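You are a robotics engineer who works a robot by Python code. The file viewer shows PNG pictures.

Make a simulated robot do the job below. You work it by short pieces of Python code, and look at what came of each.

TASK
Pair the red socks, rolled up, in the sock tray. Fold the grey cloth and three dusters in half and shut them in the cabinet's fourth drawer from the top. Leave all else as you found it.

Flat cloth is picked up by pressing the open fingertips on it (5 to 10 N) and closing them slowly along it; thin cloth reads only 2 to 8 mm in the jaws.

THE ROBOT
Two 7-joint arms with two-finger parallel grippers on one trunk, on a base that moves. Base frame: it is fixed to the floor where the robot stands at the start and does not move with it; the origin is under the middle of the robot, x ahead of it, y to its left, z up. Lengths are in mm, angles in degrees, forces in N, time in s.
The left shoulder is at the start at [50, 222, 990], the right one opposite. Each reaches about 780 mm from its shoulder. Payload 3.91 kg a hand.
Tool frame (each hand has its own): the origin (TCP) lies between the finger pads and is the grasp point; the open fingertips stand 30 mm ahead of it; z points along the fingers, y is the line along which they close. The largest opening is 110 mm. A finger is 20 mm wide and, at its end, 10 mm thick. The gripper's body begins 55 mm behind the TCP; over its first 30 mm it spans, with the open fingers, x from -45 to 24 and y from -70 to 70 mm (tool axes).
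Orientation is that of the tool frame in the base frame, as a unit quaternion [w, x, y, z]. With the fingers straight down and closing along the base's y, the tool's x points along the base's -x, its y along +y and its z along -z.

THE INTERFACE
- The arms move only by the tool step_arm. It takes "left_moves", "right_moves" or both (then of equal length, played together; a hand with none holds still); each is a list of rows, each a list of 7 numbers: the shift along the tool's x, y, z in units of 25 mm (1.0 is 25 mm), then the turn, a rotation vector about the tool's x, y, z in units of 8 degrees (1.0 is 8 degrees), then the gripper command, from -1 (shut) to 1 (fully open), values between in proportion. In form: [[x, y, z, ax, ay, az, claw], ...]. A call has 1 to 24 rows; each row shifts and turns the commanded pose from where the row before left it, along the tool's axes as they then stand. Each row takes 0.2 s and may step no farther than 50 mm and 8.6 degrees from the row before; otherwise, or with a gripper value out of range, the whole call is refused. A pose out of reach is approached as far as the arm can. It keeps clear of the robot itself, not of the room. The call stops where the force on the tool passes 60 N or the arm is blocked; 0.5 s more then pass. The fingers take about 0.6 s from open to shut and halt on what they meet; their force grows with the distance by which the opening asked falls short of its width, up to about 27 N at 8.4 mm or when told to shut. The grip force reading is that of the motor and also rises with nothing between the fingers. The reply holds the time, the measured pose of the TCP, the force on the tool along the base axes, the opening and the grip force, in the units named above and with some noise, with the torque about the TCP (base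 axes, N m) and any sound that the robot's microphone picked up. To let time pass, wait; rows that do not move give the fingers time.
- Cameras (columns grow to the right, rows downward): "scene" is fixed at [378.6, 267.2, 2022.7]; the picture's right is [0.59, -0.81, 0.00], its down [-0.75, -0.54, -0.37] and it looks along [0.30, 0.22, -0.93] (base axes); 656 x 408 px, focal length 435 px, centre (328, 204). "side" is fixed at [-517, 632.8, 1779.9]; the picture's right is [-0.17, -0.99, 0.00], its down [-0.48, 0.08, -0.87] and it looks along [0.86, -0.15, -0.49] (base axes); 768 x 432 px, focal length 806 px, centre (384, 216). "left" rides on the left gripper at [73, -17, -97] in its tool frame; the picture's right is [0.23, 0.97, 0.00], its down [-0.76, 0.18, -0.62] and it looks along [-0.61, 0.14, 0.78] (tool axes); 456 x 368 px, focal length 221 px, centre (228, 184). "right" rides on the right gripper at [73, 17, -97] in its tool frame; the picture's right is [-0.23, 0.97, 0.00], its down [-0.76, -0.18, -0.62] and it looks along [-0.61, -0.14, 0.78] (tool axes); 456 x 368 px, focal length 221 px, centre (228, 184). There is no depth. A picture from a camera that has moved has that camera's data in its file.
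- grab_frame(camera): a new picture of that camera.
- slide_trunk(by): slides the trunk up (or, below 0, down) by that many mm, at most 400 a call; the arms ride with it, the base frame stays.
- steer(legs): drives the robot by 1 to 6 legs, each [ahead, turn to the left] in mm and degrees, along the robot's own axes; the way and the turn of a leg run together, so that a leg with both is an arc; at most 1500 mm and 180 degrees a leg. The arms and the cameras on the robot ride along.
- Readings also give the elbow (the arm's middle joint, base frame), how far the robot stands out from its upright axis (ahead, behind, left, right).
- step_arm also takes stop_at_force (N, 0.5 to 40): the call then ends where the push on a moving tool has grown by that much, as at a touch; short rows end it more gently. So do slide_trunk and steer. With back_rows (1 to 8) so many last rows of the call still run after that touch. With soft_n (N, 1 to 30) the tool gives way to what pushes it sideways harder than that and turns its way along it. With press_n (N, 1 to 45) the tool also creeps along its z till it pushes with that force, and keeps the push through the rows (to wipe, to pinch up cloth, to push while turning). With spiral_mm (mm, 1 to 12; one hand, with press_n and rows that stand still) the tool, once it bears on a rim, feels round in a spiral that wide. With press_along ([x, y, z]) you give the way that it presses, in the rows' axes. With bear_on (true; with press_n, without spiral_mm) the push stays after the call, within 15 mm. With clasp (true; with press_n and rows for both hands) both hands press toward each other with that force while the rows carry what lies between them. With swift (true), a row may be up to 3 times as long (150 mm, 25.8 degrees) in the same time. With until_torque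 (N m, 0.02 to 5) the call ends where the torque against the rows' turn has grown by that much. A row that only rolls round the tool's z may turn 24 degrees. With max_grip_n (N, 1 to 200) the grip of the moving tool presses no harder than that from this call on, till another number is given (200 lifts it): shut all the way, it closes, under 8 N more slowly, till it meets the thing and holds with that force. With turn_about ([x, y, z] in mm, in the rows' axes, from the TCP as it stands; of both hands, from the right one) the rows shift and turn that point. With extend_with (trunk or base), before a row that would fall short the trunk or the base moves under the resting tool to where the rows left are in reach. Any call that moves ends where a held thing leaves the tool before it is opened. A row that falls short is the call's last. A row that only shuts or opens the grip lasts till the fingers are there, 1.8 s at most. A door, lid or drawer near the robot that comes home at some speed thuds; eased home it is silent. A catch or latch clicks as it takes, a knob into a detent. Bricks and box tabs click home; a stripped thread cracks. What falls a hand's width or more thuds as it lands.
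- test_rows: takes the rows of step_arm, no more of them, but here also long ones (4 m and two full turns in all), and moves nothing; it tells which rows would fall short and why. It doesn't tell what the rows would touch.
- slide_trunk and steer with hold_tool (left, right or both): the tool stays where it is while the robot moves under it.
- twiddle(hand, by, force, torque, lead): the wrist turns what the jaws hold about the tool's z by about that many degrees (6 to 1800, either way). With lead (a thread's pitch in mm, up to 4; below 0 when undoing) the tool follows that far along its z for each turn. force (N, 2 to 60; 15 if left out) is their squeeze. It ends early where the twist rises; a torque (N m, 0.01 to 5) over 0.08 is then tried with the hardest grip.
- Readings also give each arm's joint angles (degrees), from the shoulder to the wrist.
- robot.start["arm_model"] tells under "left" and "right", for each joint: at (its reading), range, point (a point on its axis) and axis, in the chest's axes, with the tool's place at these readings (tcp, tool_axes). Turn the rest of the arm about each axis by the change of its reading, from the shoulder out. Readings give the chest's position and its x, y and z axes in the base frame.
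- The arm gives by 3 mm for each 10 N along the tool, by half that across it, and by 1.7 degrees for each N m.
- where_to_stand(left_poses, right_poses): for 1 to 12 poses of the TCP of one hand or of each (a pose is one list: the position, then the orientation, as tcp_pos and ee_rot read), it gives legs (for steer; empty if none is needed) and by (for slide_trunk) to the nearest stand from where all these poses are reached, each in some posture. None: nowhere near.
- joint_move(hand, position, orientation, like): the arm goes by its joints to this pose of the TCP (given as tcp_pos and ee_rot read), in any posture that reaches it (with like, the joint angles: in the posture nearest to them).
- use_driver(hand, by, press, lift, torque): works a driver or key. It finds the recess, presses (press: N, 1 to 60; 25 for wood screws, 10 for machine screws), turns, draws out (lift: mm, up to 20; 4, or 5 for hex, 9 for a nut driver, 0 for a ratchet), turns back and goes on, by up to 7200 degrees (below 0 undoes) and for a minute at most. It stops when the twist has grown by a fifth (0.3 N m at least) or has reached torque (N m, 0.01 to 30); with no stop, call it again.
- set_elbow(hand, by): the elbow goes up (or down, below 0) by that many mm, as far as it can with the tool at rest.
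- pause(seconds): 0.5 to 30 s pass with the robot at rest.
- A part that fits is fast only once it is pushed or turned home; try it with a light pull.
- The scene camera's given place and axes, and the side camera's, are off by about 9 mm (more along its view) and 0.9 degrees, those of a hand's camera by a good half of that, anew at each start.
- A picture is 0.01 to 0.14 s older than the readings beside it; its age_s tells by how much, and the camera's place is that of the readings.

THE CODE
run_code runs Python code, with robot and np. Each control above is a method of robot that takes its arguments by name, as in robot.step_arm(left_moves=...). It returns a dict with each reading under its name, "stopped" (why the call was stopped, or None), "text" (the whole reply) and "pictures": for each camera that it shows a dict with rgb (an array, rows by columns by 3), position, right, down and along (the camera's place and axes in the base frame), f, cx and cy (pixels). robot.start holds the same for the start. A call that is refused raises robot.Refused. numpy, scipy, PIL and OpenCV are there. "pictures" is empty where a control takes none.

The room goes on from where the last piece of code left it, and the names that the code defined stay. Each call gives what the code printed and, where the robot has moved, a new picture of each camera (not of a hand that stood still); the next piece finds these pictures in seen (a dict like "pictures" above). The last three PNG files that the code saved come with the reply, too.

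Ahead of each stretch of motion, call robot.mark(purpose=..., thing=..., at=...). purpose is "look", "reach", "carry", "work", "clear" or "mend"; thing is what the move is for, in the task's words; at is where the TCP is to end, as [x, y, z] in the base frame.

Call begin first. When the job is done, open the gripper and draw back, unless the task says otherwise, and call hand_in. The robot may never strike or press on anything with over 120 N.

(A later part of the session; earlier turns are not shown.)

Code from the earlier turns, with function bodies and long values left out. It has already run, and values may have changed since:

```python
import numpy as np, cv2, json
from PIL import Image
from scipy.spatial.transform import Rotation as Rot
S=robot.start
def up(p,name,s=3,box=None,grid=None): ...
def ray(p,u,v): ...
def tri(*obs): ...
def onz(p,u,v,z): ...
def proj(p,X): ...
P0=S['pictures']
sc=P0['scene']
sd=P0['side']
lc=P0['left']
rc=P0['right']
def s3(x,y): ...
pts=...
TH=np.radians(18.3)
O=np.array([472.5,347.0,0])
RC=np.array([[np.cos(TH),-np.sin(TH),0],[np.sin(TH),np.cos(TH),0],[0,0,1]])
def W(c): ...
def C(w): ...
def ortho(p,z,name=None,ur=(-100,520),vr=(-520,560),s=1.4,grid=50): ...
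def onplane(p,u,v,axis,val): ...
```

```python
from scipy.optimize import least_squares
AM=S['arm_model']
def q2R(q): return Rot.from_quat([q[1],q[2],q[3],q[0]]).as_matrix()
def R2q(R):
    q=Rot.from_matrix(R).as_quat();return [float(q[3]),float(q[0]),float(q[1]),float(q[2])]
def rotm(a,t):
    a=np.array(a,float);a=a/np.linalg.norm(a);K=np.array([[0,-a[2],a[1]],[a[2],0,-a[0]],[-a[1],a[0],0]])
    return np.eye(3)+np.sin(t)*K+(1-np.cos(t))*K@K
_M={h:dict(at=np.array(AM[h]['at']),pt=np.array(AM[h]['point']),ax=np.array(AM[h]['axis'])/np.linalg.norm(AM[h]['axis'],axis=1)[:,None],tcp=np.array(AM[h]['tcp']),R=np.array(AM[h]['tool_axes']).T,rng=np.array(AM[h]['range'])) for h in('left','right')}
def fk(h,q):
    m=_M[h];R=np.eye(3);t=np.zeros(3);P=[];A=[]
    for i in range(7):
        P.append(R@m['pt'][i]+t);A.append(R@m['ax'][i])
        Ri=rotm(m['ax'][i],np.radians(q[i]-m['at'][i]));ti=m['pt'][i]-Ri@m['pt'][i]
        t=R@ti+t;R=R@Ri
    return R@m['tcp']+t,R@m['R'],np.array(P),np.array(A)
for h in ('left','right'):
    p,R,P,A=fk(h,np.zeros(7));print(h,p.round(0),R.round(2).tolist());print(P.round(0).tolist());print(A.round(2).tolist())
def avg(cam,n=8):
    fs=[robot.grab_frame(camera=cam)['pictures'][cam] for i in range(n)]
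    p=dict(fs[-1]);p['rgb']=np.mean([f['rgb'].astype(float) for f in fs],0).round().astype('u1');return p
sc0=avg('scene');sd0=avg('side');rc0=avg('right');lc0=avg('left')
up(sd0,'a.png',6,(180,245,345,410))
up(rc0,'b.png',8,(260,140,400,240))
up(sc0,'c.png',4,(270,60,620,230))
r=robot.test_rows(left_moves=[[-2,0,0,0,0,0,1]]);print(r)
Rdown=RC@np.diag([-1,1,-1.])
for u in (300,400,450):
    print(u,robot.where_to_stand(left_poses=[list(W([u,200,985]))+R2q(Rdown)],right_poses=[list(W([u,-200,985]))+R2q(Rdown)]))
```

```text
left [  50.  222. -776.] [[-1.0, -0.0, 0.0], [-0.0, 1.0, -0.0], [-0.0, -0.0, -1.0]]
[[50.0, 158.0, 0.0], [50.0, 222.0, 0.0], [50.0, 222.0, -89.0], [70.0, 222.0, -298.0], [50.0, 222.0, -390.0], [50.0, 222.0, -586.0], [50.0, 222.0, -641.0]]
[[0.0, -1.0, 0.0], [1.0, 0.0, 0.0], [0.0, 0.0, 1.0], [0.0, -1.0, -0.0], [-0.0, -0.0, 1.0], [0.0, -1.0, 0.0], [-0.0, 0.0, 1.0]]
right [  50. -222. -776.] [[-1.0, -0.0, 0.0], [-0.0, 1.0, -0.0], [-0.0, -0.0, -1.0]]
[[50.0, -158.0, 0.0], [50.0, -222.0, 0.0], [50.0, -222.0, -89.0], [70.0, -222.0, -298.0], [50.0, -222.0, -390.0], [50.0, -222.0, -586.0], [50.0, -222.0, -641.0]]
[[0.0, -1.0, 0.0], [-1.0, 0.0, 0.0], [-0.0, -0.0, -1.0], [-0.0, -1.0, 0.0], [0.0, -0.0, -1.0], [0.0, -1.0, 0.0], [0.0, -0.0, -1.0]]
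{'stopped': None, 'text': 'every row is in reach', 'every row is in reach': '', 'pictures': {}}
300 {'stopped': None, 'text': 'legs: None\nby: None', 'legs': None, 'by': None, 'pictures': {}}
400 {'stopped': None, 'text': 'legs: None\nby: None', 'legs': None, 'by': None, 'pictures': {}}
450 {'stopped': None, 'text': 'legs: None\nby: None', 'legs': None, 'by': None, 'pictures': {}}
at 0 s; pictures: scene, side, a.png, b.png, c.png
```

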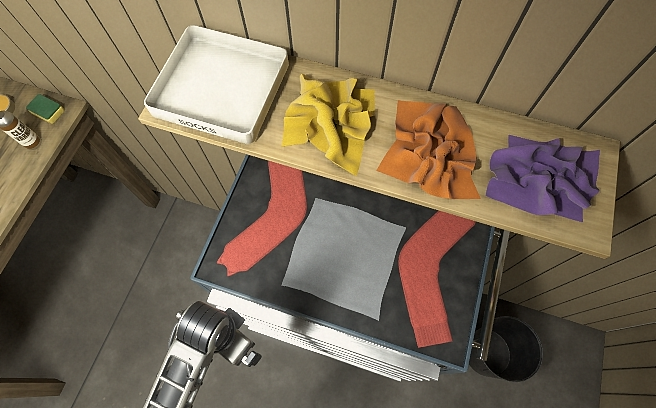

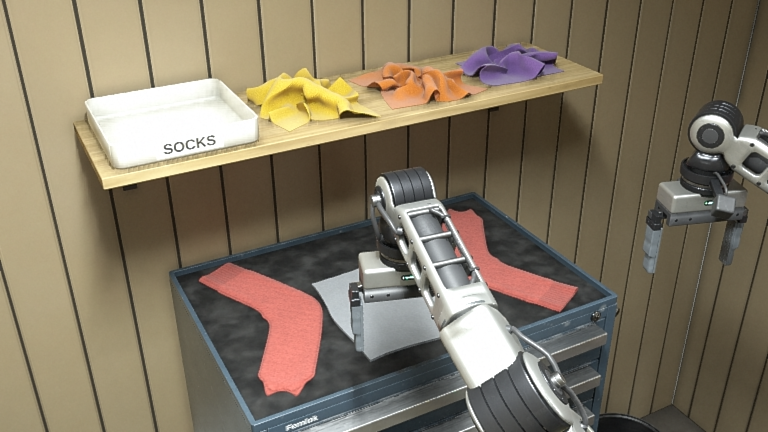

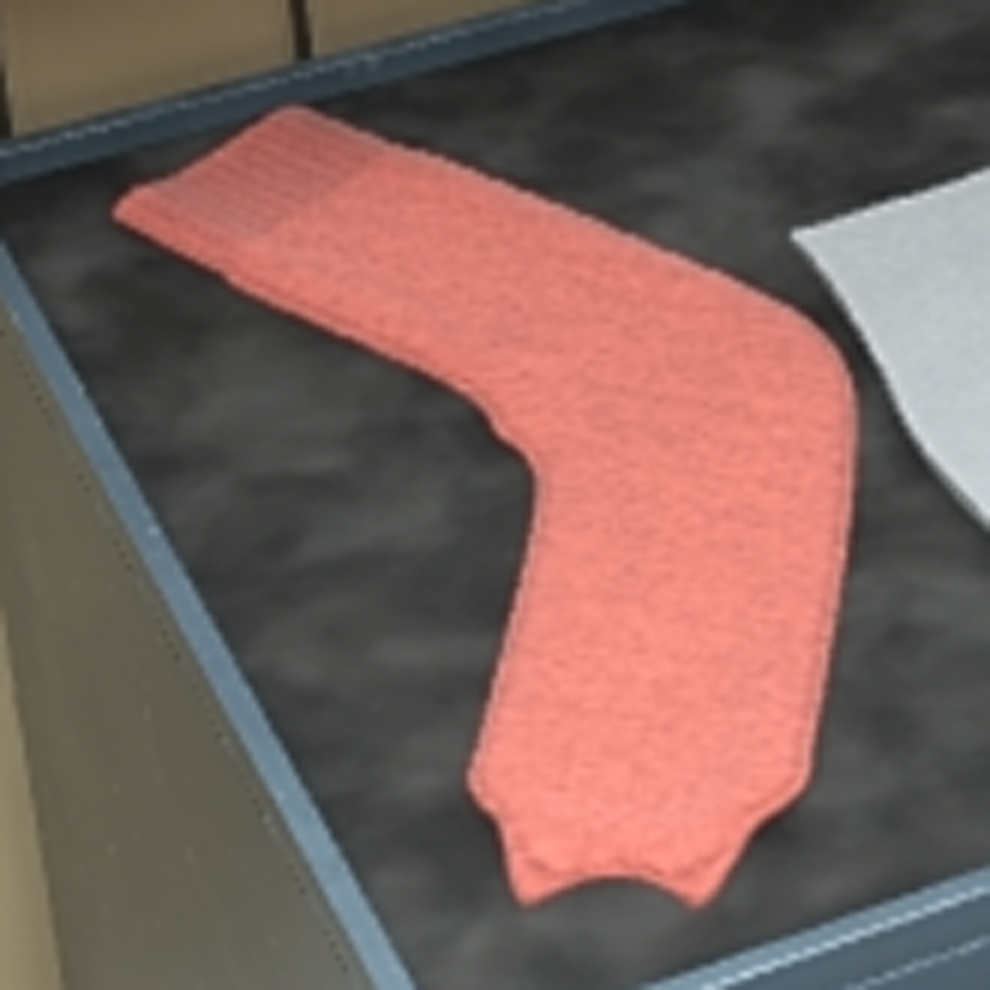

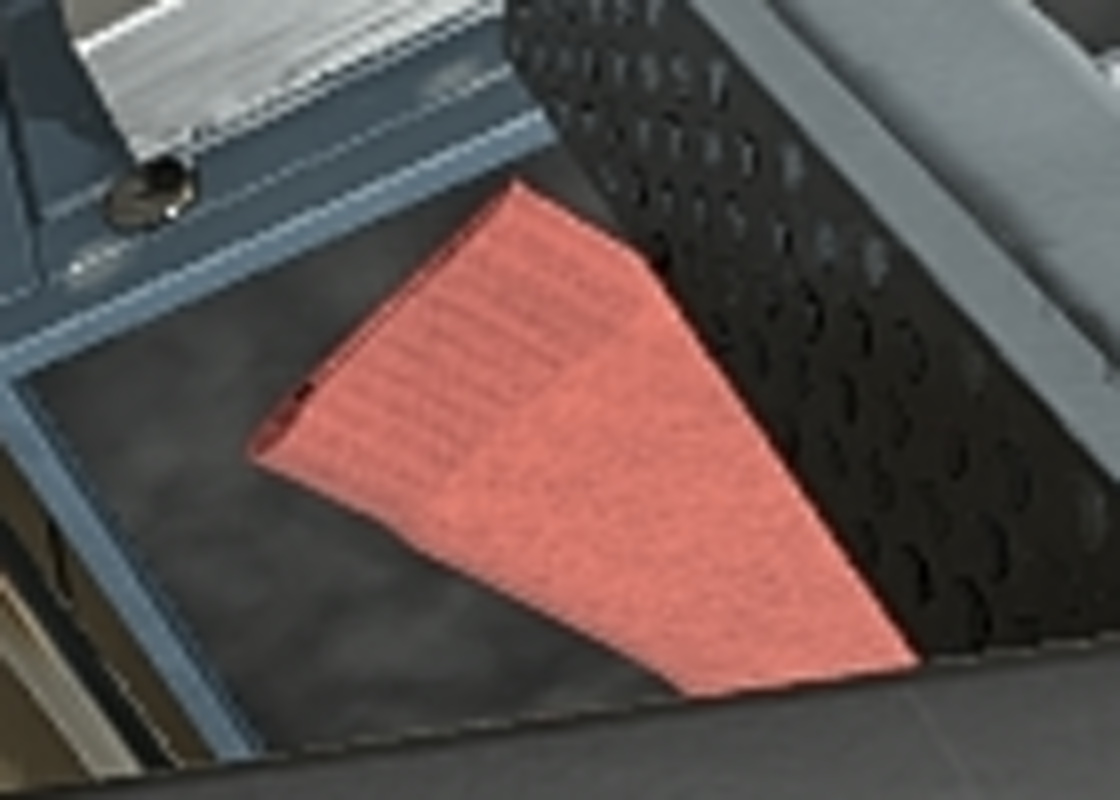

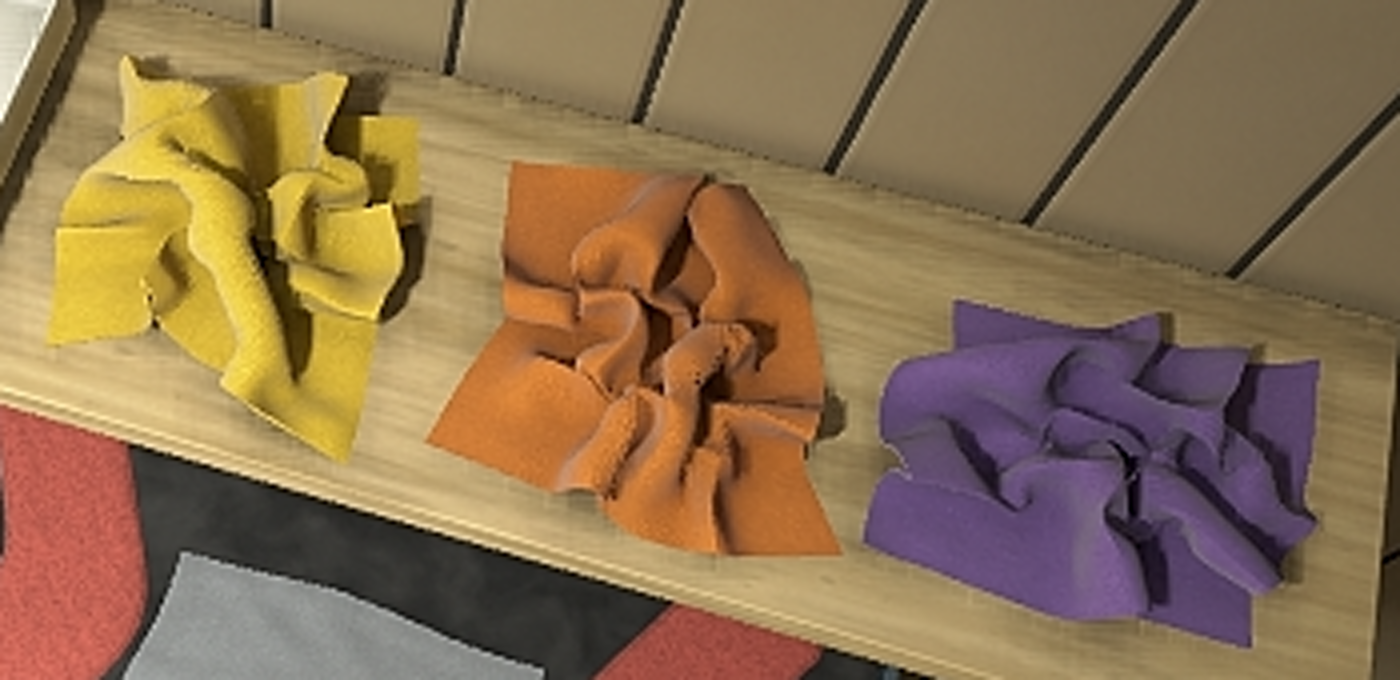

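```python
def stand_after(legs,x=5.1,y=1.9,h=0.2):
    h=np.radians(h)
    for a,t in legs:
        t=np.radians(t)
        if abs(t)<1e-6: x+=a*np.cos(h);y+=a*np.sin(h)
        else:
            r=a/t;x+=r*(np.sin(h+t)-np.sin(h));y+=-r*(np.cos(h+t)-np.cos(h));h+=t
    return C([x,y,0])[:2].round(0),round(np.degrees(h-TH),1)
for u in (50,100,150,200,250):
    r=robot.where_to_stand(left_poses=[list(W([u,200,985]))+R2q(Rdown)],right_poses=[list(W([u,-200,985]))+R2q(Rdown)])
    print(u,r['legs'],r['by'],stand_after(r['legs']) if r['legs'] else None)
for u in (200,250,300,350,400):
    r=robot.where_to_stand(left_poses=[list(W([u,0,985]))+R2q(Rdown)])
    print('L',u,r['legs'],r['by'],stand_after(r['legs']) if r['legs'] else None)
print(onplane(sd0,130,188,2,1250),onplane(sd0,494,109,2,1250))
# handles from the left camera (left ends, top front corner), on plane u=-38
for (x,y) in [(978,354),(924,294),(888,252),(861,220),(839,196),(808,160)]:
    print(onplane(lc,x/3,y/3,0,-38),onplane(lc,x/3,y/3,1,295))
up(lc0,'a.png',8,(240,40,380,170),10)
up(rc0,'b.png',8,(225,55,345,195),10)
```

```text
50 [[0.0, 45.0], [212.1, 0.0], [0.0, -45.0]] 100.0 (array([-363.,  -85.]), np.float64(-18.1))
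100 [[0.0, 45.0], [212.1, 0.0], [0.0, -30.0]] 100.0 (array([-363.,  -85.]), np.float64(-3.1))
150 [[0.0, 45.0], [212.1, 0.0], [0.0, -30.0]] 200.0 (array([-363.,  -85.]), np.float64(-3.1))
200 [[0.0, 45.0], [212.1, 0.0], [0.0, -30.0]] 200.0 (array([-363.,  -85.]), np.float64(-3.1))
250 None None None
L 200 [[0.0, 26.6], [167.7, 0.0], [0.0, -41.6]] 0.0 (array([-386., -156.]), np.float64(-33.1))
L 250 [[0.0, 45.0], [212.1, 0.0], [0.0, -60.0]] 100.0 (array([-363.,  -85.]), np.float64(-33.1))
L 300 [[0.0, 45.0], [212.1, 0.0], [0.0, -75.0]] 200.0 (array([-363.,  -85.]), np.float64(-48.1))
L 350 [[0.0, 45.0], [212.1, 0.0], [0.0, -105.0]] 200.0 (array([-363.,  -85.]), np.float64(-78.1))
L 400 [[0.0, 45.0], [212.1, 0.0], [0.0, -105.0]] 200.0 (array([-363.,  -85.]), np.float64(-78.1))
[ 234.2  416.7 1250. ] [ 240.  -222.5 1250. ]
[-38.  296.4 933.9] [-39.5 295.  937.3]
[-38.  296.2 843.1] [-39.3 295.  846.8]
[-38.  297.1 751.6] [-40.2 295.  759.4]
[-38.  298.3 655.9] [-41.4 295.  670.6]
[-38.  298.1 560.2] [-41.2 295.  576.2]
[-38.  299.7 354.9] [-42.8 295.  386.1]
at 0 s; pictures: scene, side, a.png, b.png
```

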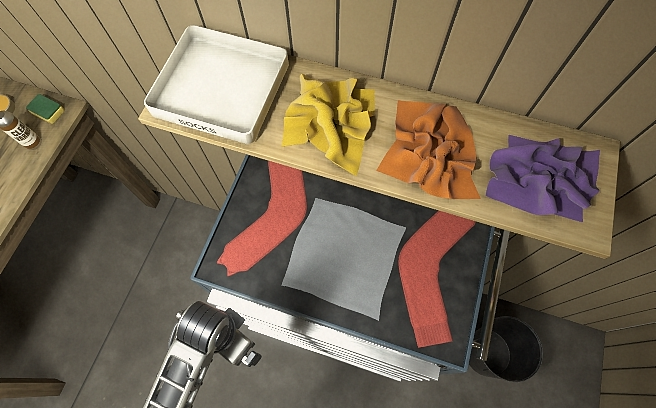

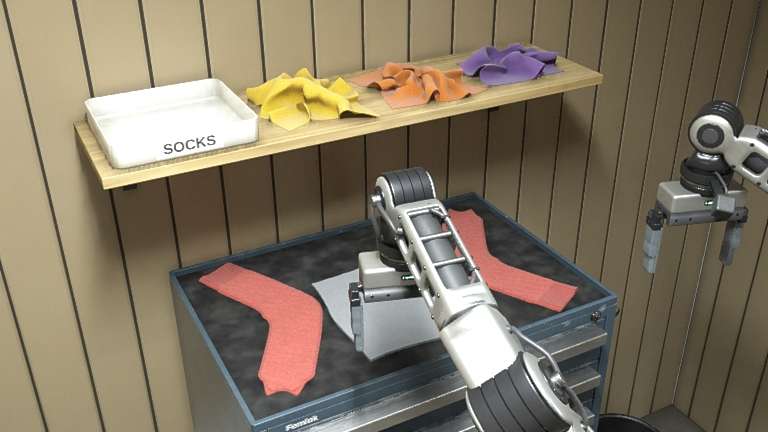

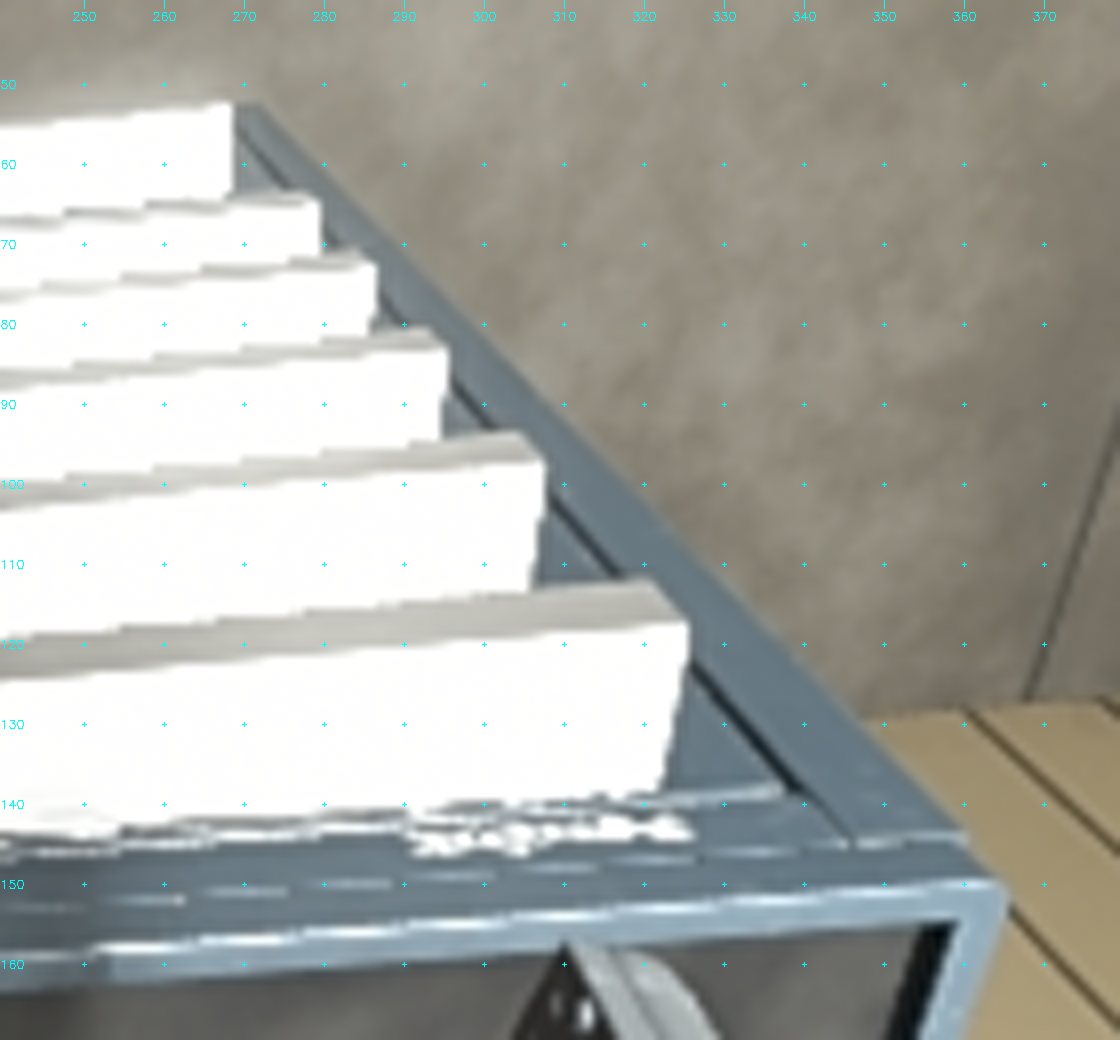

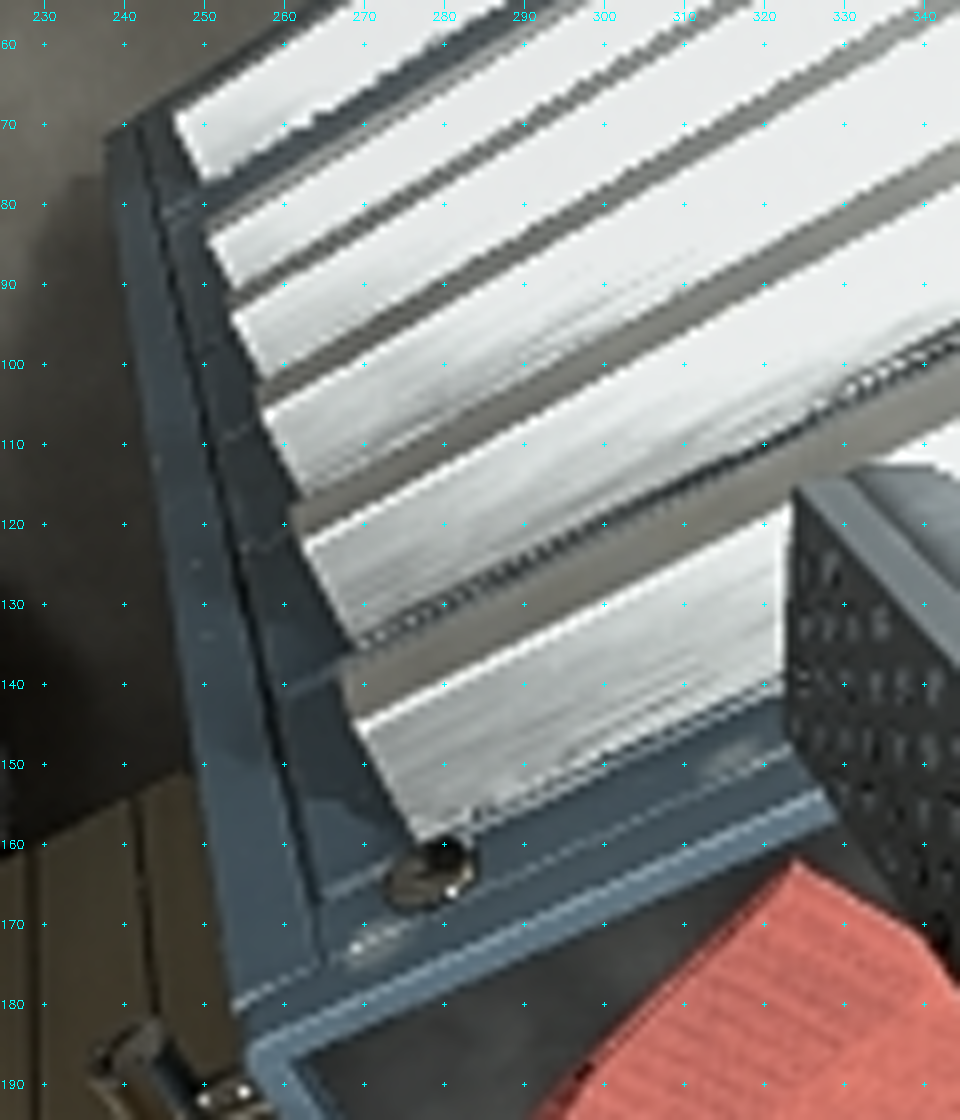

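```python
print('bench feet',C(onz(sc,155,205,0)).round(),C(onz(sc,62,388,0)).round(),C(onz(lc,387,115,0)).round())
for z in (750,900): print('bench corner',z,C(onz(sc,88,106,z)).round(),C(onz(sc,0,272,z)).round(),'blue',C(onz(rc,95,92,z)).round(),C(onz(rc,0,0,z)).round())
print('blue foot',C(onz(rc,163,38,0)).round(),'bucket',C(onz(rc,205,128,0)).round(), 'room corner',C(onz(rc,172,188,0)).round())
def rz(a): return rotm([0,0,1],np.radians(a))
def ori(a,tilt=0,az=0):
    """cabinet-frame tool orientation: closing line at azimuth a when upright, then leaned by tilt so that the fingers point toward azimuth az"""
    a=np.radians(a);y=np.array([np.cos(a),np.sin(a),0]);z=np.array([0,0,-1.]);R=np.stack([np.cross(y,z),y,z],1)
    az=np.radians(az);return rotm([np.sin(az),-np.cos(az),0],np.radians(tilt))@R
def chest_of(stand): # stand=(u,v,heading,z)
    return np.array([stand[0],stand[1],stand[3]],float),rz(stand[2])
QN={'left':np.array([50,45,0,80,0,-70,0.]),'right':np.array([50,45,0,80,0,-70,0.])}
def ik(h,p,R,stand,q0,qn=None,w=0.01,it=60):
    c,Rc=chest_of(stand);pt=Rc.T@(np.array(p,float)-c);Rt=Rc.T@R
    q=np.array(q0,float);lo,hi=_M[h]['rng'][:,0]+2,_M[h]['rng'][:,1]-2
    for i in range(it):
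        x,Rx,P,A=fk(h,q);e=np.r_[(pt-x)/300,Rot.from_matrix(Rt@Rx.T).as_rotvec()]
        if np.linalg.norm(e)<3e-4 and (qn is None or i>25): break
        J=np.vstack([np.cross(A,x-P).T/300,A.T]);free=np.ones(7)
        for k in range(3):
            Jf=J*free;Ji=Jf.T@np.linalg.inv(Jf@Jf.T+1e-3*np.eye(6));dq=Ji@e
            if qn is not None and i<it-15: dq+=0.2*free*((np.eye(7)-Ji@Jf)@(np.radians(qn-q)*np.array([1,1,1,0,.3,.5,.2])))
            qq=q+np.degrees(dq);bad=((qq<lo)&(dq<0)|(qq>hi)&(dq>0))&(free>0)
            if not bad.any(): break
            free[bad]=0
        m=np.abs(dq).max()
        if m>0.25: dq*=0.25/m
        q=np.clip(q+np.degrees(dq),lo,hi)
    x,Rx,P,A=fk(h,q)
    return q,float(np.linalg.norm(pt-x)),float(np.degrees(Rot.from_matrix(Rt@Rx.T).magnitude()))
BOX={'shelf':([230,-464,1252],[480,460,1280]),'tray':([243,224,1280],[465,452,1332]),'top':([-2,-347,0],[462,347,951]),'handles':([-42,-300,300],[0,300,930]),'wall':([478,-2000,0],[600,2000,2500])}
def bdist(X,b):
    lo,hi=np.array(b[0]),np.array(b[1]);d=np.maximum(lo-X,X-hi)
    return np.linalg.norm(np.maximum(d,0),axis=-1)+np.minimum(d.max(-1),0)
def hand_pts(h,p,R):
    s=1 if h=='right' else -1;pts=[];rad=[]
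    for z,(x0,x1) in ((-55,(-45,24)),(-85,(-45,24)),(-112,(-45,30))):
        for x in np.linspace(x0,x1,3):
            for y in np.linspace(-70,70,8): pts.append([x,y,z]);rad.append(0)
    pts+=[[76,17*s,-101],[50,12*s,-112],[0,0,-135],[0,0,-190]];rad+=[22,15,42,48]
    return p+np.array(pts,float)@R.T,np.array(rad,float)
def body_pts(h,q,stand):
    c,Rc=chest_of(stand);x,R,P,A=fk(h,q);P=c+P@Rc.T
    X,r=hand_pts(h,c+Rc@x,Rc@R)
    t=np.linspace(0,1,8)[:,None]
    X=np.vstack([X,P[1]+t*(P[3]-P[1]),P[3]+t*(P[5]-P[3])]);r=np.r_[r,[60]*8,np.linspace(58,45,8)]
    return X,r
def clear(h,q,stand,boxes=None):
    X,r=body_pts(h,q,stand);return {k:int((bdist(X,b)-r).min()) for k,b in (boxes or BOX).items()}
def show(h,name,p,R,stand,q0=None,qn=None):
    q,e,er=ik(h,p,R,stand,QN[h] if q0 is None else q0,QN[h] if qn is None else qn)
    c,Rc=chest_of(stand);el=c+Rc@fk(h,q)[2][3]
    cl=clear(h,q,stand)
    print(h[0],name,q.round(0).astype(int).tolist(),'err',round(e),round(er),'elbow',el.round().astype(int).tolist(),{k:v for k,v in cl.items() if v<80});return q
for stand in [(-352,120,25,1150),(-352,150,25,1150)]:
    print(stand)
    for a0 in (25,205):
        q=show('right','cuff',[50,-255,982],ori(a0),stand)
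        q=show('right','up',[90,-150,1400],ori(a0+(50 if a0==25 else -50),40,10),stand,q)
        a1=193 if a0==25 else 13
        q=show('right','hang',[45,175,1380],ori(a1,45,25),stand,q)
        for s in (100,200,250,300,350,385):
            q=show('right','lay%d'%s,np.array([45,175,1375])+s*np.array([.974,.225,-1]),ori(a1,60 if s<340 else 42,25),stand,q)
```

```text
bench feet [ 396. 1025.    0.] [-491. 1030.    0.] [ 388. 1037.    0.]
bench corner 750 [ 473. 1014.  750.] [-127.  972.  750.] blue [-260. -572.  750.] [-453. -584.  750.]
bench corner 900 [404. 889. 900.] [-125.  852.  900.] blue [-251. -477.  900.] [-388. -485.  900.]
blue foot [-296. -565.    0.] bucket [ 186. -658.   -0.] room corner [  446. -1140.     0.]
(-352, 120, 25, 1150)
r cuff [10, 44, 9, 80, -3, -70, 14] err 297 83 elbow [-73, -225, 945] {'top': -112, 'handles': -37}
r up [53, 44, 9, 80, -3, -70, 14] err 386 46 elbow [40, -172, 1039] {'shelf': -44, 'top': 27, 'handles': 55}
r hang [62, 44, 9, 80, 11, -70, 0] err 540 99 elbow [53, -166, 1066] {'shelf': -32, 'top': 55}
r lay100 [93, 29, -45, 113, 47, -112, -23] err 0 0 elbow [84, -68, 1178] {}
r lay200 [64, 18, -28, 105, 18, -100, -47] err 0 0 elbow [62, -22, 1040] {'shelf': -5, 'tray': 24, 'top': 29, 'handles': 66}
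r lay250 [59, 17, -27, 96, 14, -87, -50] err 0 0 elbow [51, -23, 1016] {'shelf': 7, 'tray': 37, 'top': 5, 'handles': 40}
r lay300 [56, 14, -26, 83, 12, -74, -54] err 0 0 elbow [43, -14, 1004] {'shelf': 44, 'top': -6, 'handles': 25}
r lay350 [69, 4, -18, 49, 12, -74, -67] err 0 0 elbow [51, 45, 1060] {'shelf': 37, 'tray': 68, 'top': 48, 'handles': 79, 'wall': 66}
r lay385 [78, -1, -9, 21, 6, -57, -73] err 0 0 elbow [52, 71, 1107] {'shelf': 72, 'top': 30, 'wall': 32}
r cuff [-9, 50, 17, 80, 14, -70, -101] err 283 40 elbow [-123, -275, 964] {'top': -100, 'handles': -29}
r up [6, 88, 14, 128, 48, -70, 3] err 306 23 elbow [-69, -322, 1148] {'shelf': 10}
r hang [-3, 74, 53, 128, 106, -66, 3] err 230 126 elbow [-82, -320, 1083] {}
r lay100 [-3, 74, 53, 128, 106, -66, 3] err 205 120 elbow [-82, -320, 1083] {}
r lay200 [-4, 78, 47, 128, 100, -57, 17] err 242 108 elbow [-79, -322, 1101] {'shelf': 63}
r lay250 [-4, 78, 47, 128, 100, -57, 17] err 293 108 elbow [-79, -322, 1101] {'shelf': 63}
r lay300 [28, 46, -18, 85, 104, -22, 47] err 164 39 elbow [-19, -202, 973] {'top': -32, 'handles': -16}
r lay350 [28, 46, -18, 78, 104, -22, 47] err 200 47 elbow [-19, -202, 973] {'top': -45, 'handles': -16}
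r lay385 [28, 46, -18, 76, 104, -22, 47] err 219 45 elbow [-19, -202, 973] {'top': -56, 'handles': -16}
(-352, 150, 25, 1150)
r cuff [9, 45, 10, 80, -3, -70, 14] err 291 82 elbow [-78, -200, 946] {'top': -115, 'handles': -36}
r up [68, 45, 10, 88, 3, -70, 14] err 267 57 elbow [60, -136, 1090] {'shelf': -12, 'top': 79}
r hang [51, 45, 10, 88, 3, -70, 14] err 523 107 elbow [35, -148, 1032] {'shelf': -39, 'top': 21, 'handles': 48}
r lay100 [92, 34, -42, 117, 50, -112, -24] err 0 0 elbow [83, -64, 1174] {}
r lay200 [62, 23, -26, 109, 22, -100, -47] err 0 0 elbow [63, -19, 1037] {'shelf': -5, 'tray': 24, 'top': 26, 'handles': 64}
r lay250 [57, 21, -26, 100, 18, -88, -51] err 0 0 elbow [52, -19, 1012] {'shelf': 7, 'tray': 37, 'top': 1, 'handles': 37}
r lay300 [54, 19, -25, 88, 15, -75, -55] err 0 0 elbow [43, -9, 999] {'shelf': 44, 'top': -12, 'handles': 21}
r lay350 [66, 9, -19, 56, 16, -77, -68] err 0 0 elbow [55, 50, 1046] {'shelf': 37, 'tray': 68, 'top': 34, 'handles': 68, 'wall': 66}
r lay385 [71, 4, -13, 35, 11, -64, -74] err 0 0 elbow [55, 75, 1072] {'shelf': 72, 'top': 30, 'wall': 32}
r cuff [-6, 50, 19, 80, 14, -70, -104] err 271 41 elbow [-114, -242, 965] {'top': -106, 'handles': -20}
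r up [-6, 59, 68, 80, 40, -70, -82] err 457 33 elbow [-106, -274, 1015] {'shelf': 44, 'top': 61, 'handles': 46}
r hang [43, 43, 51, 80, 19, -70, -53] err 658 113 elbow [13, -160, 1005] {'shelf': 10, 'top': -5, 'handles': 16}
r lay100 [43, 43, 45, 80, 17, -70, -39] err 590 109 elbow [16, -158, 1007] {'shelf': 12, 'top': -4, 'handles': 18}
r lay200 [43, 43, 39, 80, 17, -70, -25] err 543 101 elbow [16, -156, 1007] {'shelf': 11, 'top': -4, 'handles': 18}
r lay250 [52, 5, -9, 100, 3, -91, 112] err 0 0 elbow [19, 53, 981] {'shelf': 6, 'tray': 37, 'top': -29, 'handles': -5}
r lay300 [50, 7, -11, 88, 6, -77, 113] err 0 0 elbow [20, 40, 977] {'shelf': 44, 'top': -34, 'handles': -8}
r lay350 [64, 3, -8, 56, 6, -78, 106] err 0 0 elbow [44, 73, 1040] {'shelf': 37, 'tray': 68, 'top': 28, 'handles': 58, 'wall': 60}
r lay385 [71, 2, -5, 35, 4, -64, 103] err 0 0 elbow [51, 84, 1071] {'shelf': 72, 'top': 27, 'wall': 26}
at 0 s; pictures: none, as the robot has not moved
```

```python
import warnings;warnings.filterwarnings('ignore')
R0=np.diag([-1,1,-1.])
def wrap(a): return (a+180)%360-180
def ikall(h,p,R,stand,step=4,marg=2):
    s=1 if h=='left' else -1
    c,Rc=chest_of(stand);pt=Rc.T@(np.array(p,float)-c);Rt=Rc.T@R
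    d=pt-190*Rt[:,2]-np.array([50,222.2*s,0]);L=np.linalg.norm(d)
    a=np.array([20,0,-298.]);b=np.array([-20,0,-288.]);la,lb=np.linalg.norm(a),np.linalg.norm(b)
    cs=(L*L-la*la-lb*lb)/(2*la*lb)
    if abs(cs)>1: return np.zeros((0,7))
    q4=np.arccos(cs)+np.arctan(20/298)+np.arctan(20/288)
    R4=rotm([0,-1,0],q4);w=a+R4@b
    Rs0=Rot.align_vectors([d/L],[w/np.linalg.norm(w)])[0]
    Rs=Rot.from_rotvec(np.radians(np.arange(0,360,step))[:,None]*(d/L))*Rs0
    e=Rs.as_euler('YXZ',degrees=True)
    Rw=(Rs*Rot.from_matrix(R4)).inv()*Rot.from_matrix(Rt@R0.T);f=Rw.as_euler('ZYZ',degrees=True)
    out=[]
    for ee in (e,np.c_[e[:,0]+180,180-e[:,1],e[:,2]+180]):
        for ff in (f,np.c_[f[:,0]+180,-f[:,1],f[:,2]+180]):
            out.append(wrap(np.c_[-ee[:,0],s*ee[:,1],s*ee[:,2],np.full(len(e),np.degrees(q4)),s*ff[:,0],-ff[:,1],s*ff[:,2]]))
    Q=np.vstack(out);rg=_M[h]['rng']
    return Q[((Q>rg[:,0]+marg)&(Q<rg[:,1]-marg)).all(1)]
QN=np.array([55,45,-25,80,30,-70,0.])
def ik(h,p,R,stand,q0=None,wn=0.1):
    Q=ikall(h,p,R,stand)
    if not len(Q): return None
    wt=np.array([1,1,1,0,.4,.4,.15])
    cost=(((Q-QN)*wt)**2).sum(1) if q0 is None else (((Q-q0)*np.array([1,1,1,0,.6,.6,.4]))**2).sum(1)+wn*(((Q-QN)*wt)**2).sum(1)
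    return Q[cost.argmin()]
def show(h,name,p,R,stand,q0=None,boxes=None):
    q=ik(h,p,R,stand,q0)
    if q is None: print(h[0],name,'UNREACHABLE');return q0
    c,Rc=chest_of(stand);x,Rx,P,A=fk(h,q);el=c+Rc@P[3]
    cl=clear(h,q,stand,boxes)
    print(h[0],name,q.round(0).astype(int).tolist(),'e',round(np.linalg.norm(c+Rc@x-p)),'elbow',el.round().astype(int).tolist(),{k:v for k,v in cl.items() if v<70});return q
for stand in [(-352,130,25,1200)]:
    print(stand)
    for a0 in (25,205):
        q=show('right','cuff',[50,-255,982],ori(a0),stand)
        sg=1 if a0==25 else -1
        q=show('right','up0',[90,-220,1150],ori(a0+sg*20,20,-10),stand,q)
        q=show('right','up',[90,-150,1400],ori(a0+sg*50,60,0),stand,q)
        q=show('right','up2',[90,0,1400],ori(a0+sg*110,60,15),stand,q)
        a1=193 if a0==25 else 13
        q=show('right','hang',[45,175,1380],ori(a1,60,35),stand,q)
        for s in (100,200,250,300,350,385):
            q=show('right','lay%d'%s,np.array([45,175,1375])+s*np.array([.974,.225,-1]),ori(a1,70 if s<340 else 42,25),stand,q)
for stand in [(-352,-30,-18,1200)]:
    print(stand)
    for a0 in (25,205):
        q=show('left','cuff',[50,-255,982],ori(a0),stand)
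        sg=1 if a0==25 else -1
        q=show('left','up0',[90,-220,1150],ori(a0+sg*20,20,-40),stand,q)
        q=show('left','up',[90,-150,1400],ori(a0+sg*50,60,-40),stand,q)
        q=show('left','up2',[90,0,1400],ori(a0+sg*110,60,-25),stand,q)
        a1=193 if a0==25 else 13
        q=show('left','hang',[45,175,1380],ori(a1,60,0),stand,q)
        for s in (100,200,250,300,350,385):
            q=show('left','lay%d'%s,np.array([45,175,1375])+s*np.array([.974,.225,-1]),ori(a1,70 if s<340 else 42,10),stand,q)
```

```text
(-352, 130, 25, 1200)
r cuff [48, 123, -74, 118, 100, -63, 86] e 0 elbow [-197, -331, 1300] {}
r up0 [61, 126, -47, 123, 101, -81, 75] e 0 elbow [-231, -334, 1290] {}
r up [52, 136, -6, 117, 108, -70, 54] e 0 elbow [-267, -305, 1345] {}
r up2 [32, 140, 15, 120, 116, -59, 17] e 0 elbow [-231, -265, 1407] {}
r hang [5, 144, 47, 120, 111, -52, -6] e 0 elbow [-152, -200, 1451] {}
r lay100 [-23, 144, 48, 128, 58, -59, 24] e 0 elbow [-45, -153, 1424] {}
r lay200 [-48, 144, 46, 114, 33, -54, 30] e 0 elbow [32, -115, 1357] {'shelf': 1, 'tray': 38}
r lay250 [-62, 145, 50, 103, 25, -50, 29] e 0 elbow [61, -99, 1308] {'shelf': 24, 'tray': 55}
r lay300 [44, 17, -26, 88, 3, -58, -49] e 0 elbow [14, -32, 1007] {'shelf': 65, 'top': -4, 'handles': 17}
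r lay350 [64, 9, -25, 51, 18, -69, -63] e 0 elbow [50, 31, 1086] {'shelf': 37, 'tray': 68, 'top': 65, 'wall': 66}
r lay385 [73, 4, -27, 23, 21, -52, -70] e 0 elbow [54, 64, 1131] {'top': 30, 'wall': 32}
r cuff [48, 123, -74, 118, 100, -63, -94] e 0 elbow [-197, -331, 1300] {}
r up0 [57, 128, -46, 123, 103, -77, -66] e 0 elbow [-236, -328, 1306] {}
r up [52, 139, -7, 117, 110, -67, -28] e 0 elbow [-279, -297, 1354] {}
r up2 [33, 143, 12, 120, 118, -56, 56] e 0 elbow [-244, -257, 1413] {}
r hang [5, 144, 47, 120, -69, 52, -6] e 0 elbow [-152, -200, 1451] {}
r lay100 [-23, 144, 48, 128, -122, 59, 24] e 1 elbow [-45, -153, 1424] {}
r lay200 [-48, 144, 46, 114, -147, 54, 30] e 1 elbow [32, -115, 1357] {'shelf': 2, 'tray': 36}
r lay250 [-62, 145, 50, 103, -155, 50, 29] e 1 elbow [61, -99, 1308] {'shelf': 26, 'tray': 58}
r lay300 [40, 7, -14, 88, -1, -58, 118] e 0 elbow [-12, 10, 987] {'shelf': 68, 'top': -22, 'handles': -2}
r lay350 [62, 4, -14, 51, 9, -70, 111] e 0 elbow [40, 50, 1078] {'shelf': 37, 'tray': 68, 'top': 62, 'wall': 61}
r lay385 [72, 1, -15, 23, 11, -53, 108] e 0 elbow [51, 70, 1129] {'top': 27, 'wall': 27}
(-352, -30, -18, 1200)
l cuff [63, -12, -55, 67, 46, -112, 15] e 0 elbow [-12, 11, 1078] {'top': 67}
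l up0 [82, 1, -54, 85, 59, -112, 42] e 0 elbow [43, 63, 1170] {}
l up [100, 9, -36, 98, 50, -110, 67] e 0 elbow [49, 108, 1265] {}
l up2 [109, 37, -43, 113, 69, -113, 124] e 0 elbow [33, 255, 1294] {}
l hang [148, 70, -78, 127, 88, -112, 167] e 0 elbow [-93, 406, 1305] {}
l lay100 [116, 82, -80, 138, 50, -97, 164] e 0 elbow [-94, 426, 1231] {}
l lay200 [80, 83, -71, 126, 28, -75, 168] e 0 elbow [-92, 427, 1197] {'shelf': 13, 'tray': 39}
l lay250 [59, 78, -58, 115, 19, -66, 168] e 0 elbow [-77, 416, 1169] {'shelf': 27, 'tray': 62}
l lay300 [54, 71, -57, 101, 13, -57, 169] e 0 elbow [-58, 399, 1142] {}
l lay350 [64, 56, -53, 70, 46, -65, 133] e 0 elbow [-4, 341, 1131] {'shelf': 37, 'tray': 65, 'top': 66}
l lay385 [63, 48, -50, 54, 43, -58, 125] e 0 elbow [14, 306, 1117] {'top': 31, 'wall': 38}
l cuff [63, -12, -55, 67, 46, -112, -165] e 0 elbow [-12, 11, 1078] {'top': 67}
l up0 [120, 8, -104, 85, -75, 72, 7] e 0 elbow [19, 109, 1345] {}
l up [134, 28, -84, 98, -95, 74, -18] e 0 elbow [-14, 224, 1391] {}
l up2 [136, 48, -78, 113, -95, 90, -90] e 0 elbow [-34, 321, 1356] {}
l hang [148, 70, -78, 127, -92, 112, 167] e 0 elbow [-93, 406, 1305] {}
l lay100 [116, 82, -80, 138, -130, 97, 164] e 0 elbow [-94, 426, 1231] {}
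l lay200 [80, 83, -71, 126, -152, 75, 168] e 0 elbow [-92, 427, 1197] {'shelf': 9, 'tray': 38}
l lay250 [59, 78, -58, 115, -161, 66, 168] e 0 elbow [-77, 416, 1169] {'shelf': 24, 'tray': 61}
l lay300 [62, 73, -68, 101, 14, -56, -7] e 1 elbow [-56, 400, 1157] {}
l lay350 [67, 57, -60, 70, 48, -63, -45] e 0 elbow [-4, 344, 1141] {'shelf': 37, 'tray': 65, 'top': 67, 'wall': 68}
l lay385 [66, 49, -55, 54, 46, -56, -53] e 0 elbow [15, 309, 1124] {'top': 32, 'wall': 34}
at 0 s; pictures: none, as the robot has not moved
```

```python
from scipy.spatial.transform import RotationSpline,Slerp
from scipy.interpolate import PchipInterpolator
ST=dict(S)
def upd(r):
    for k,v in r.items():
        if k!='pictures': ST[k]=v
    return r
def pose(h): return C(ST[h+'_tcp_pos']),RC.T@q2R(ST[h+'_ee_rot'])
def tip(h):
    p,R=pose(h);return p+30*R[:,2]
def stand():
    c=C(ST['chest position']);ax=RC.T@np.array(ST['chest axes'][0]);return (c[0],c[1],np.degrees(np.arctan2(ax[1],ax[0])),c[2])
def T(t,R): return np.array(t,float)-30*R[:,2]   # fingertip point -> TCP
def g2c(g): return float(np.clip(g/55-1,-1,1))
GR={'left':110,'right':110}
def curve(wps):
    """wps: list of (tcp,R,gap). smooth curve through them, parameter 0..n-1"""
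    P=np.array([w[0] for w in wps],float);Rs=Rot.from_matrix(np.array([w[1] for w in wps]));G=np.array([w[2] for w in wps],float)
    return P,Rs,G
def plan(paths,v=35,w=7.5,ease=True,nmin=2):
    """paths: {hand:[(tcp,R,gap),...]} equal counts, first is the start. returns {hand:[(p,R,g)...]} sampled per row"""
    D={h:curve(p) for h,p in paths.items()};n=len(next(iter(paths.values())))
    seg=np.max([np.maximum(np.linalg.norm(np.diff(P,axis=0),axis=1)/v,np.degrees((Rs[:-1].inv()*Rs[1:]).magnitude())/w) for P,Rs,G in D.values()],0)
    t=np.r_[0,np.cumsum(np.maximum(seg,0.3))];tt=np.linspace(0,t[-1],600);F={};cost=[]
    for h,(P,Rs,G) in D.items():
        fp=PchipInterpolator(t,P)
        Q=Rs.as_quat()
        for i in range(1,n):
            if Q[i]@Q[i-1]<0: Q[i]*=-1
        if n==2: fr=Slerp(t,Rs)
        else:
            fq=PchipInterpolator(t,Q);fr=(lambda fq:lambda x:Rot.from_quat(fq(x)))(fq)
        F[h]=(fp,fr,G);X=fp(tt);RR=fr(tt)
        cost.append(np.maximum(np.linalg.norm(np.diff(X,axis=0),axis=1)/v,np.degrees((RR[:-1].inv()*RR[1:]).magnitude())/w))
    s=np.r_[0,np.cumsum(np.max(cost,0)+1e-6)]
    N=max(nmin,int(np.ceil(s[-1]+(1.0 if ease else 0))));wt=np.ones(N)
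    if ease and N>=3: wt[0]=0.6;wt[-1]=0.45
    ts=np.interp(np.cumsum(wt)/wt.sum()*s[-1],s,tt).clip(0,t[-1])
    return {h:[(fp(x),fr(x).as_matrix(),float(np.interp(x,t,G))) for x in ts] for h,(fp,fr,G) in F.items()}
def torows(p,R,seq):
    rows=[]
    for p2,R2,g in seq:
        rows.append([float(x) for x in np.r_[R.T@(p2-p)/25,np.degrees(Rot.from_matrix(R.T@R2).as_rotvec())/8,g2c(g)]]);p,R=p2,R2
    return rows
def swivel(h,q):
    x,R,P,A=fk(h,q);n=P[5]-P[1];n/=np.linalg.norm(n);dn=np.array([0,0,-1.]);dn-=n*(dn@n);dn/=np.linalg.norm(dn)
    out=np.cross(n,dn)*(1 if h=='left' else -1);e=P[3]-P[1];return np.degrees(np.arctan2(e@out,e@dn))
def dp(h,seq,st,q0=None,boxes=None,every=1,verbose=True):
    L=[];prev=None
    for i,(p,R,g) in enumerate(seq):
        Q=ikall(h,p,R,st,step=6)
        if not len(Q): print('row',i,'unreachable',p.round());return None
        rg=_M[h]['rng'];m=np.minimum(Q-rg[:,0],rg[:,1]-Q)[:,[0,1,2,4,5,6]]
        c=(np.clip(20-m,0,None)**2).sum(1)*0.3+0.002*(((Q-QN)*np.array([1,1,1,0,.4,.4,.15]))**2).sum(1)
        if prev is None: tot=c+(0 if q0 is None else ((Q-q0)**2).sum(1));bk=None
        else:
            M=((Q[:,None]-prev[0][None])**2).sum(2)+prev[1][None];bk=M.argmin(1);tot=c+M.min(1)
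        prev=(Q,tot);L.append((Q,bk))
    j=prev[1].argmin();qs=[]
    for Q,bk in L[::-1]:
        qs.append(Q[j]);j=bk[j] if bk is not None else None
    qs=np.array(qs[::-1]);mc={}
    for i,q in enumerate(qs):
        cl=clear(h,q,st,boxes)
        for k,x in cl.items(): mc[k]=min(mc.get(k,(999,0)),(x,i))
        if verbose and (i%every==0 or i==len(qs)-1): print(i,seq[i][0].round().astype(int).tolist(),q.round().astype(int).tolist(),'sw',round(swivel(h,q)),{k:x for k,x in cl.items() if x<50})
    print('max joint step',np.abs(np.diff(qs,axis=0)).max().round() if len(qs)>1 else 0,'min clear',mc);return qs
def wp(t,R,g): return (T(t,R),R,g)
def sockpath(a0):
    a1=a0+168
    return [wp([55,-253,953],ori(a0),0),wp([60,-245,1100],ori(a0+15,10,-55),0),wp([60,-215,1290],ori(a0+55,28,-55),0),wp([55,-80,1375],ori(a0+115,35,-45),0),wp([45,170,1375],ori(a1,50,-5),0),
      wp([145,195,1245],ori(a1,70,5),0),wp([240,218,1145],ori(a1,80,10),0),wp([320,237,1065],ori(a1,70,10),0),wp([400,255,995],ori(a1,45,15),0)]
for st in [(-352,0,-18,1230)]:
  for a0 in (25,-155):
    print(st,a0);seq=plan({'left':sockpath(a0)})['left'];dp('left',seq,st,every=3)
```

```text
(-352, 0, -18, 1230) 25
row 28 unreachable [  69.  185. 1322.]
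(-352, 0, -18, 1230) -155
row 28 unreachable [  69.  185. 1322.]
at 0 s; pictures: none, as the robot has not moved
```

```python
import io,contextlib
def score(h,seq,st,boxes=None):
    ns=[]
    for p,R,g in seq:
        Q=ikall(h,p,R,st,step=6,marg=4);ns.append(len(Q))
    return ns
for a0 in (25,):
  seq=plan({'left':sockpath(a0)})['left']
  for v in (-90,-45,0):
    for hd in (-18,-5):
      for z in (1100,1160,1230):
        ns=score('left',seq,(-355,v,hd,z));print(v,hd,z,min(ns),ns[::3])
```

```text
-90 -18 1100 8 [29, 27, 30, 27, 24, 18, 12, 12, 14, 18, 28, 53, 57, 83, 99]
-90 -18 1160 16 [32, 30, 31, 29, 24, 20, 22, 22, 16, 22, 28, 56, 37, 80, 96]
-90 -18 1230 0 [34, 34, 34, 32, 26, 22, 36, 28, 18, 20, 0, 36, 37, 50, 87]
-90 -5 1100 12 [24, 28, 30, 32, 30, 25, 20, 12, 22, 34, 36, 47, 42, 53, 84]
-90 -5 1160 16 [27, 31, 32, 34, 30, 27, 22, 30, 28, 32, 32, 43, 28, 50, 83]
-90 -5 1230 24 [31, 35, 36, 36, 34, 30, 24, 36, 30, 32, 38, 25, 26, 39, 84]
-45 -18 1100 10 [29, 28, 30, 29, 26, 22, 14, 14, 12, 18, 26, 44, 45, 66, 95]
-45 -18 1160 0 [33, 32, 32, 32, 29, 24, 16, 24, 16, 18, 21, 43, 30, 61, 95]
-45 -18 1230 0 [37, 37, 36, 34, 32, 26, 28, 34, 20, 22, 0, 0, 30, 38, 80]
-45 -5 1100 0 [0, 20, 29, 33, 32, 30, 25, 16, 20, 28, 31, 43, 37, 44, 86]
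-45 -5 1160 0 [0, 26, 34, 36, 34, 30, 24, 18, 30, 30, 25, 39, 25, 40, 83]
-45 -5 1230 0 [0, 30, 37, 38, 35, 31, 28, 36, 32, 21, 31, 26, 25, 30, 83]
0 -18 1100 6 [28, 31, 32, 31, 31, 26, 20, 8, 12, 18, 17, 39, 41, 54, 94]
0 -18 1160 0 [33, 34, 34, 35, 33, 28, 20, 22, 20, 14, 14, 41, 26, 51, 90]
0 -18 1230 0 [35, 38, 38, 36, 35, 30, 22, 30, 17, 11, 0, 0, 26, 36, 81]
0 -5 1100 0 [0, 0, 0, 0, 0, 31, 29, 18, 10, 28, 23, 45, 38, 39, 66]
0 -5 1160 0 [0, 0, 0, 28, 38, 36, 28, 18, 28, 18, 20, 39, 27, 33, 65]
0 -5 1230 0 [0, 0, 22, 36, 39, 35, 30, 20, 26, 16, 31, 27, 22, 29, 68]
at 0 s; pictures: none, as the robot has not moved
```

```python
def drive_end(legs,st):
    x,y,h=st[0],st[1],np.radians(st[2])
    for a,t in legs:
        t=np.radians(t)
        if abs(t)<1e-6: x+=a*np.cos(h);y+=a*np.sin(h)
        else:
            r=a/t;x+=r*(np.sin(h+t)-np.sin(h));y+=-r*(np.cos(h+t)-np.cos(h));h+=t
    return np.array([x,y,np.degrees(h)])
s0=stand();print(s0)
goal=np.array([-358,-75,-7.])
f=lambda x:[[45,x[0]],[x[1],0],[40,goal[2]-s0[2]-x[0]]]
sol=least_squares(lambda x:(drive_end(f(x),s0)-goal)[:2],[50,150]);legs=[[float(a),float(b)] for a,b in f(sol.x)];print(legs,drive_end(legs,s0))
def mark(purpose,thing,at): robot.mark(purpose=purpose,thing=thing,at=[float(x) for x in W(at)])
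def rep(r=None):
    if r is not None:
        upd(r);print('stopped:',r.get('stopped'),'| t',r.get('t'),'| sound' ,r.get('sound'))
        extra=[l for l in r['text'].split('\n') if not l.startswith(('t:','left_','right_','trunk','robot x','stands','chest'))]
        if extra: print(extra)
    for h in('left','right'):
        p,R=pose(h);print(h[0],'tip',tip(h).round(1).tolist(),'z',R[:,2].round(2).tolist(),'y',R[:,1].round(2).tolist(),'F',(RC.T@ST[h+'_wrist_force']).round(1).tolist(),'gap',ST[h+'_finger_gap'],ST[h+'_grasp_force'],'q',np.round(ST[h+'_joint angles']).astype(int).tolist(),'el',C(ST[h+'_elbow']).round().astype(int).tolist())
    print('stand',np.round(stand(),1).tolist())
mark('reach','red sock',[55,-253,983])
rep(robot.slide_trunk(by=200))
rep(robot.steer(legs=legs))
print(ST['robot x, y, heading'],ST['stands out'])
```

```text
(np.float64(-557.5589204064892), np.float64(-181.0892052971418), np.float64(-18.3), np.float64(989.7))
[[45.0, 55.09636219501361], [148.74984447534382, 0.0], [40.0, -43.796362195013614]] [-358.  -75.   -7.]
stopped: None | t 2.8 | sound None
l tip [-99.9, 159.1, 1315.4] z [0.0, 0.0, -1.0] y [0.31, 0.95, 0.0] F [-0.1, 0.3, 2.7] gap 110.2 0.1 q [1, 142, 3, 69, 140, -109, -11] el [-367, 179, 1427]
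r tip [-167.2, -281.2, 1338.7] z [0.0, 0.0, -1.0] y [0.31, 0.95, 0.0] F [0.8, 1.3, 1.2] gap 110.2 0.0 q [144, -9, -112, 38, 146, -115, 49] el [-390, -402, 1421]
stand [-557.8, -181.2, -18.3, 1190.3]
stopped: None | t 8.9 | sound None
l tip [27.3, 344.1, 1316.0] z [0.0, 0.0, -1.0] y [0.13, 0.99, 0.0] F [-2.0, -1.3, 2.6] gap 110.2 0.1 q [0, 142, 3, 68, 140, -109, -11] el [-238, 314, 1427]
r tip [43.6, -101.6, 1338.6] z [0.0, 0.0, -1.0] y [0.13, 0.99, 0.0] F [0.9, 0.9, 1.6] gap 110.2 0.0 q [144, -9, -112, 37, 146, -115, 49] el [-153, -261, 1420]
stand [-359.1, -76.2, -7.5, 1189.5]
[155.2, 160.8, 10.9] [450.0, 290.0, 540.0, 290.0]
at 9 s; pictures: scene, right, left, side
```

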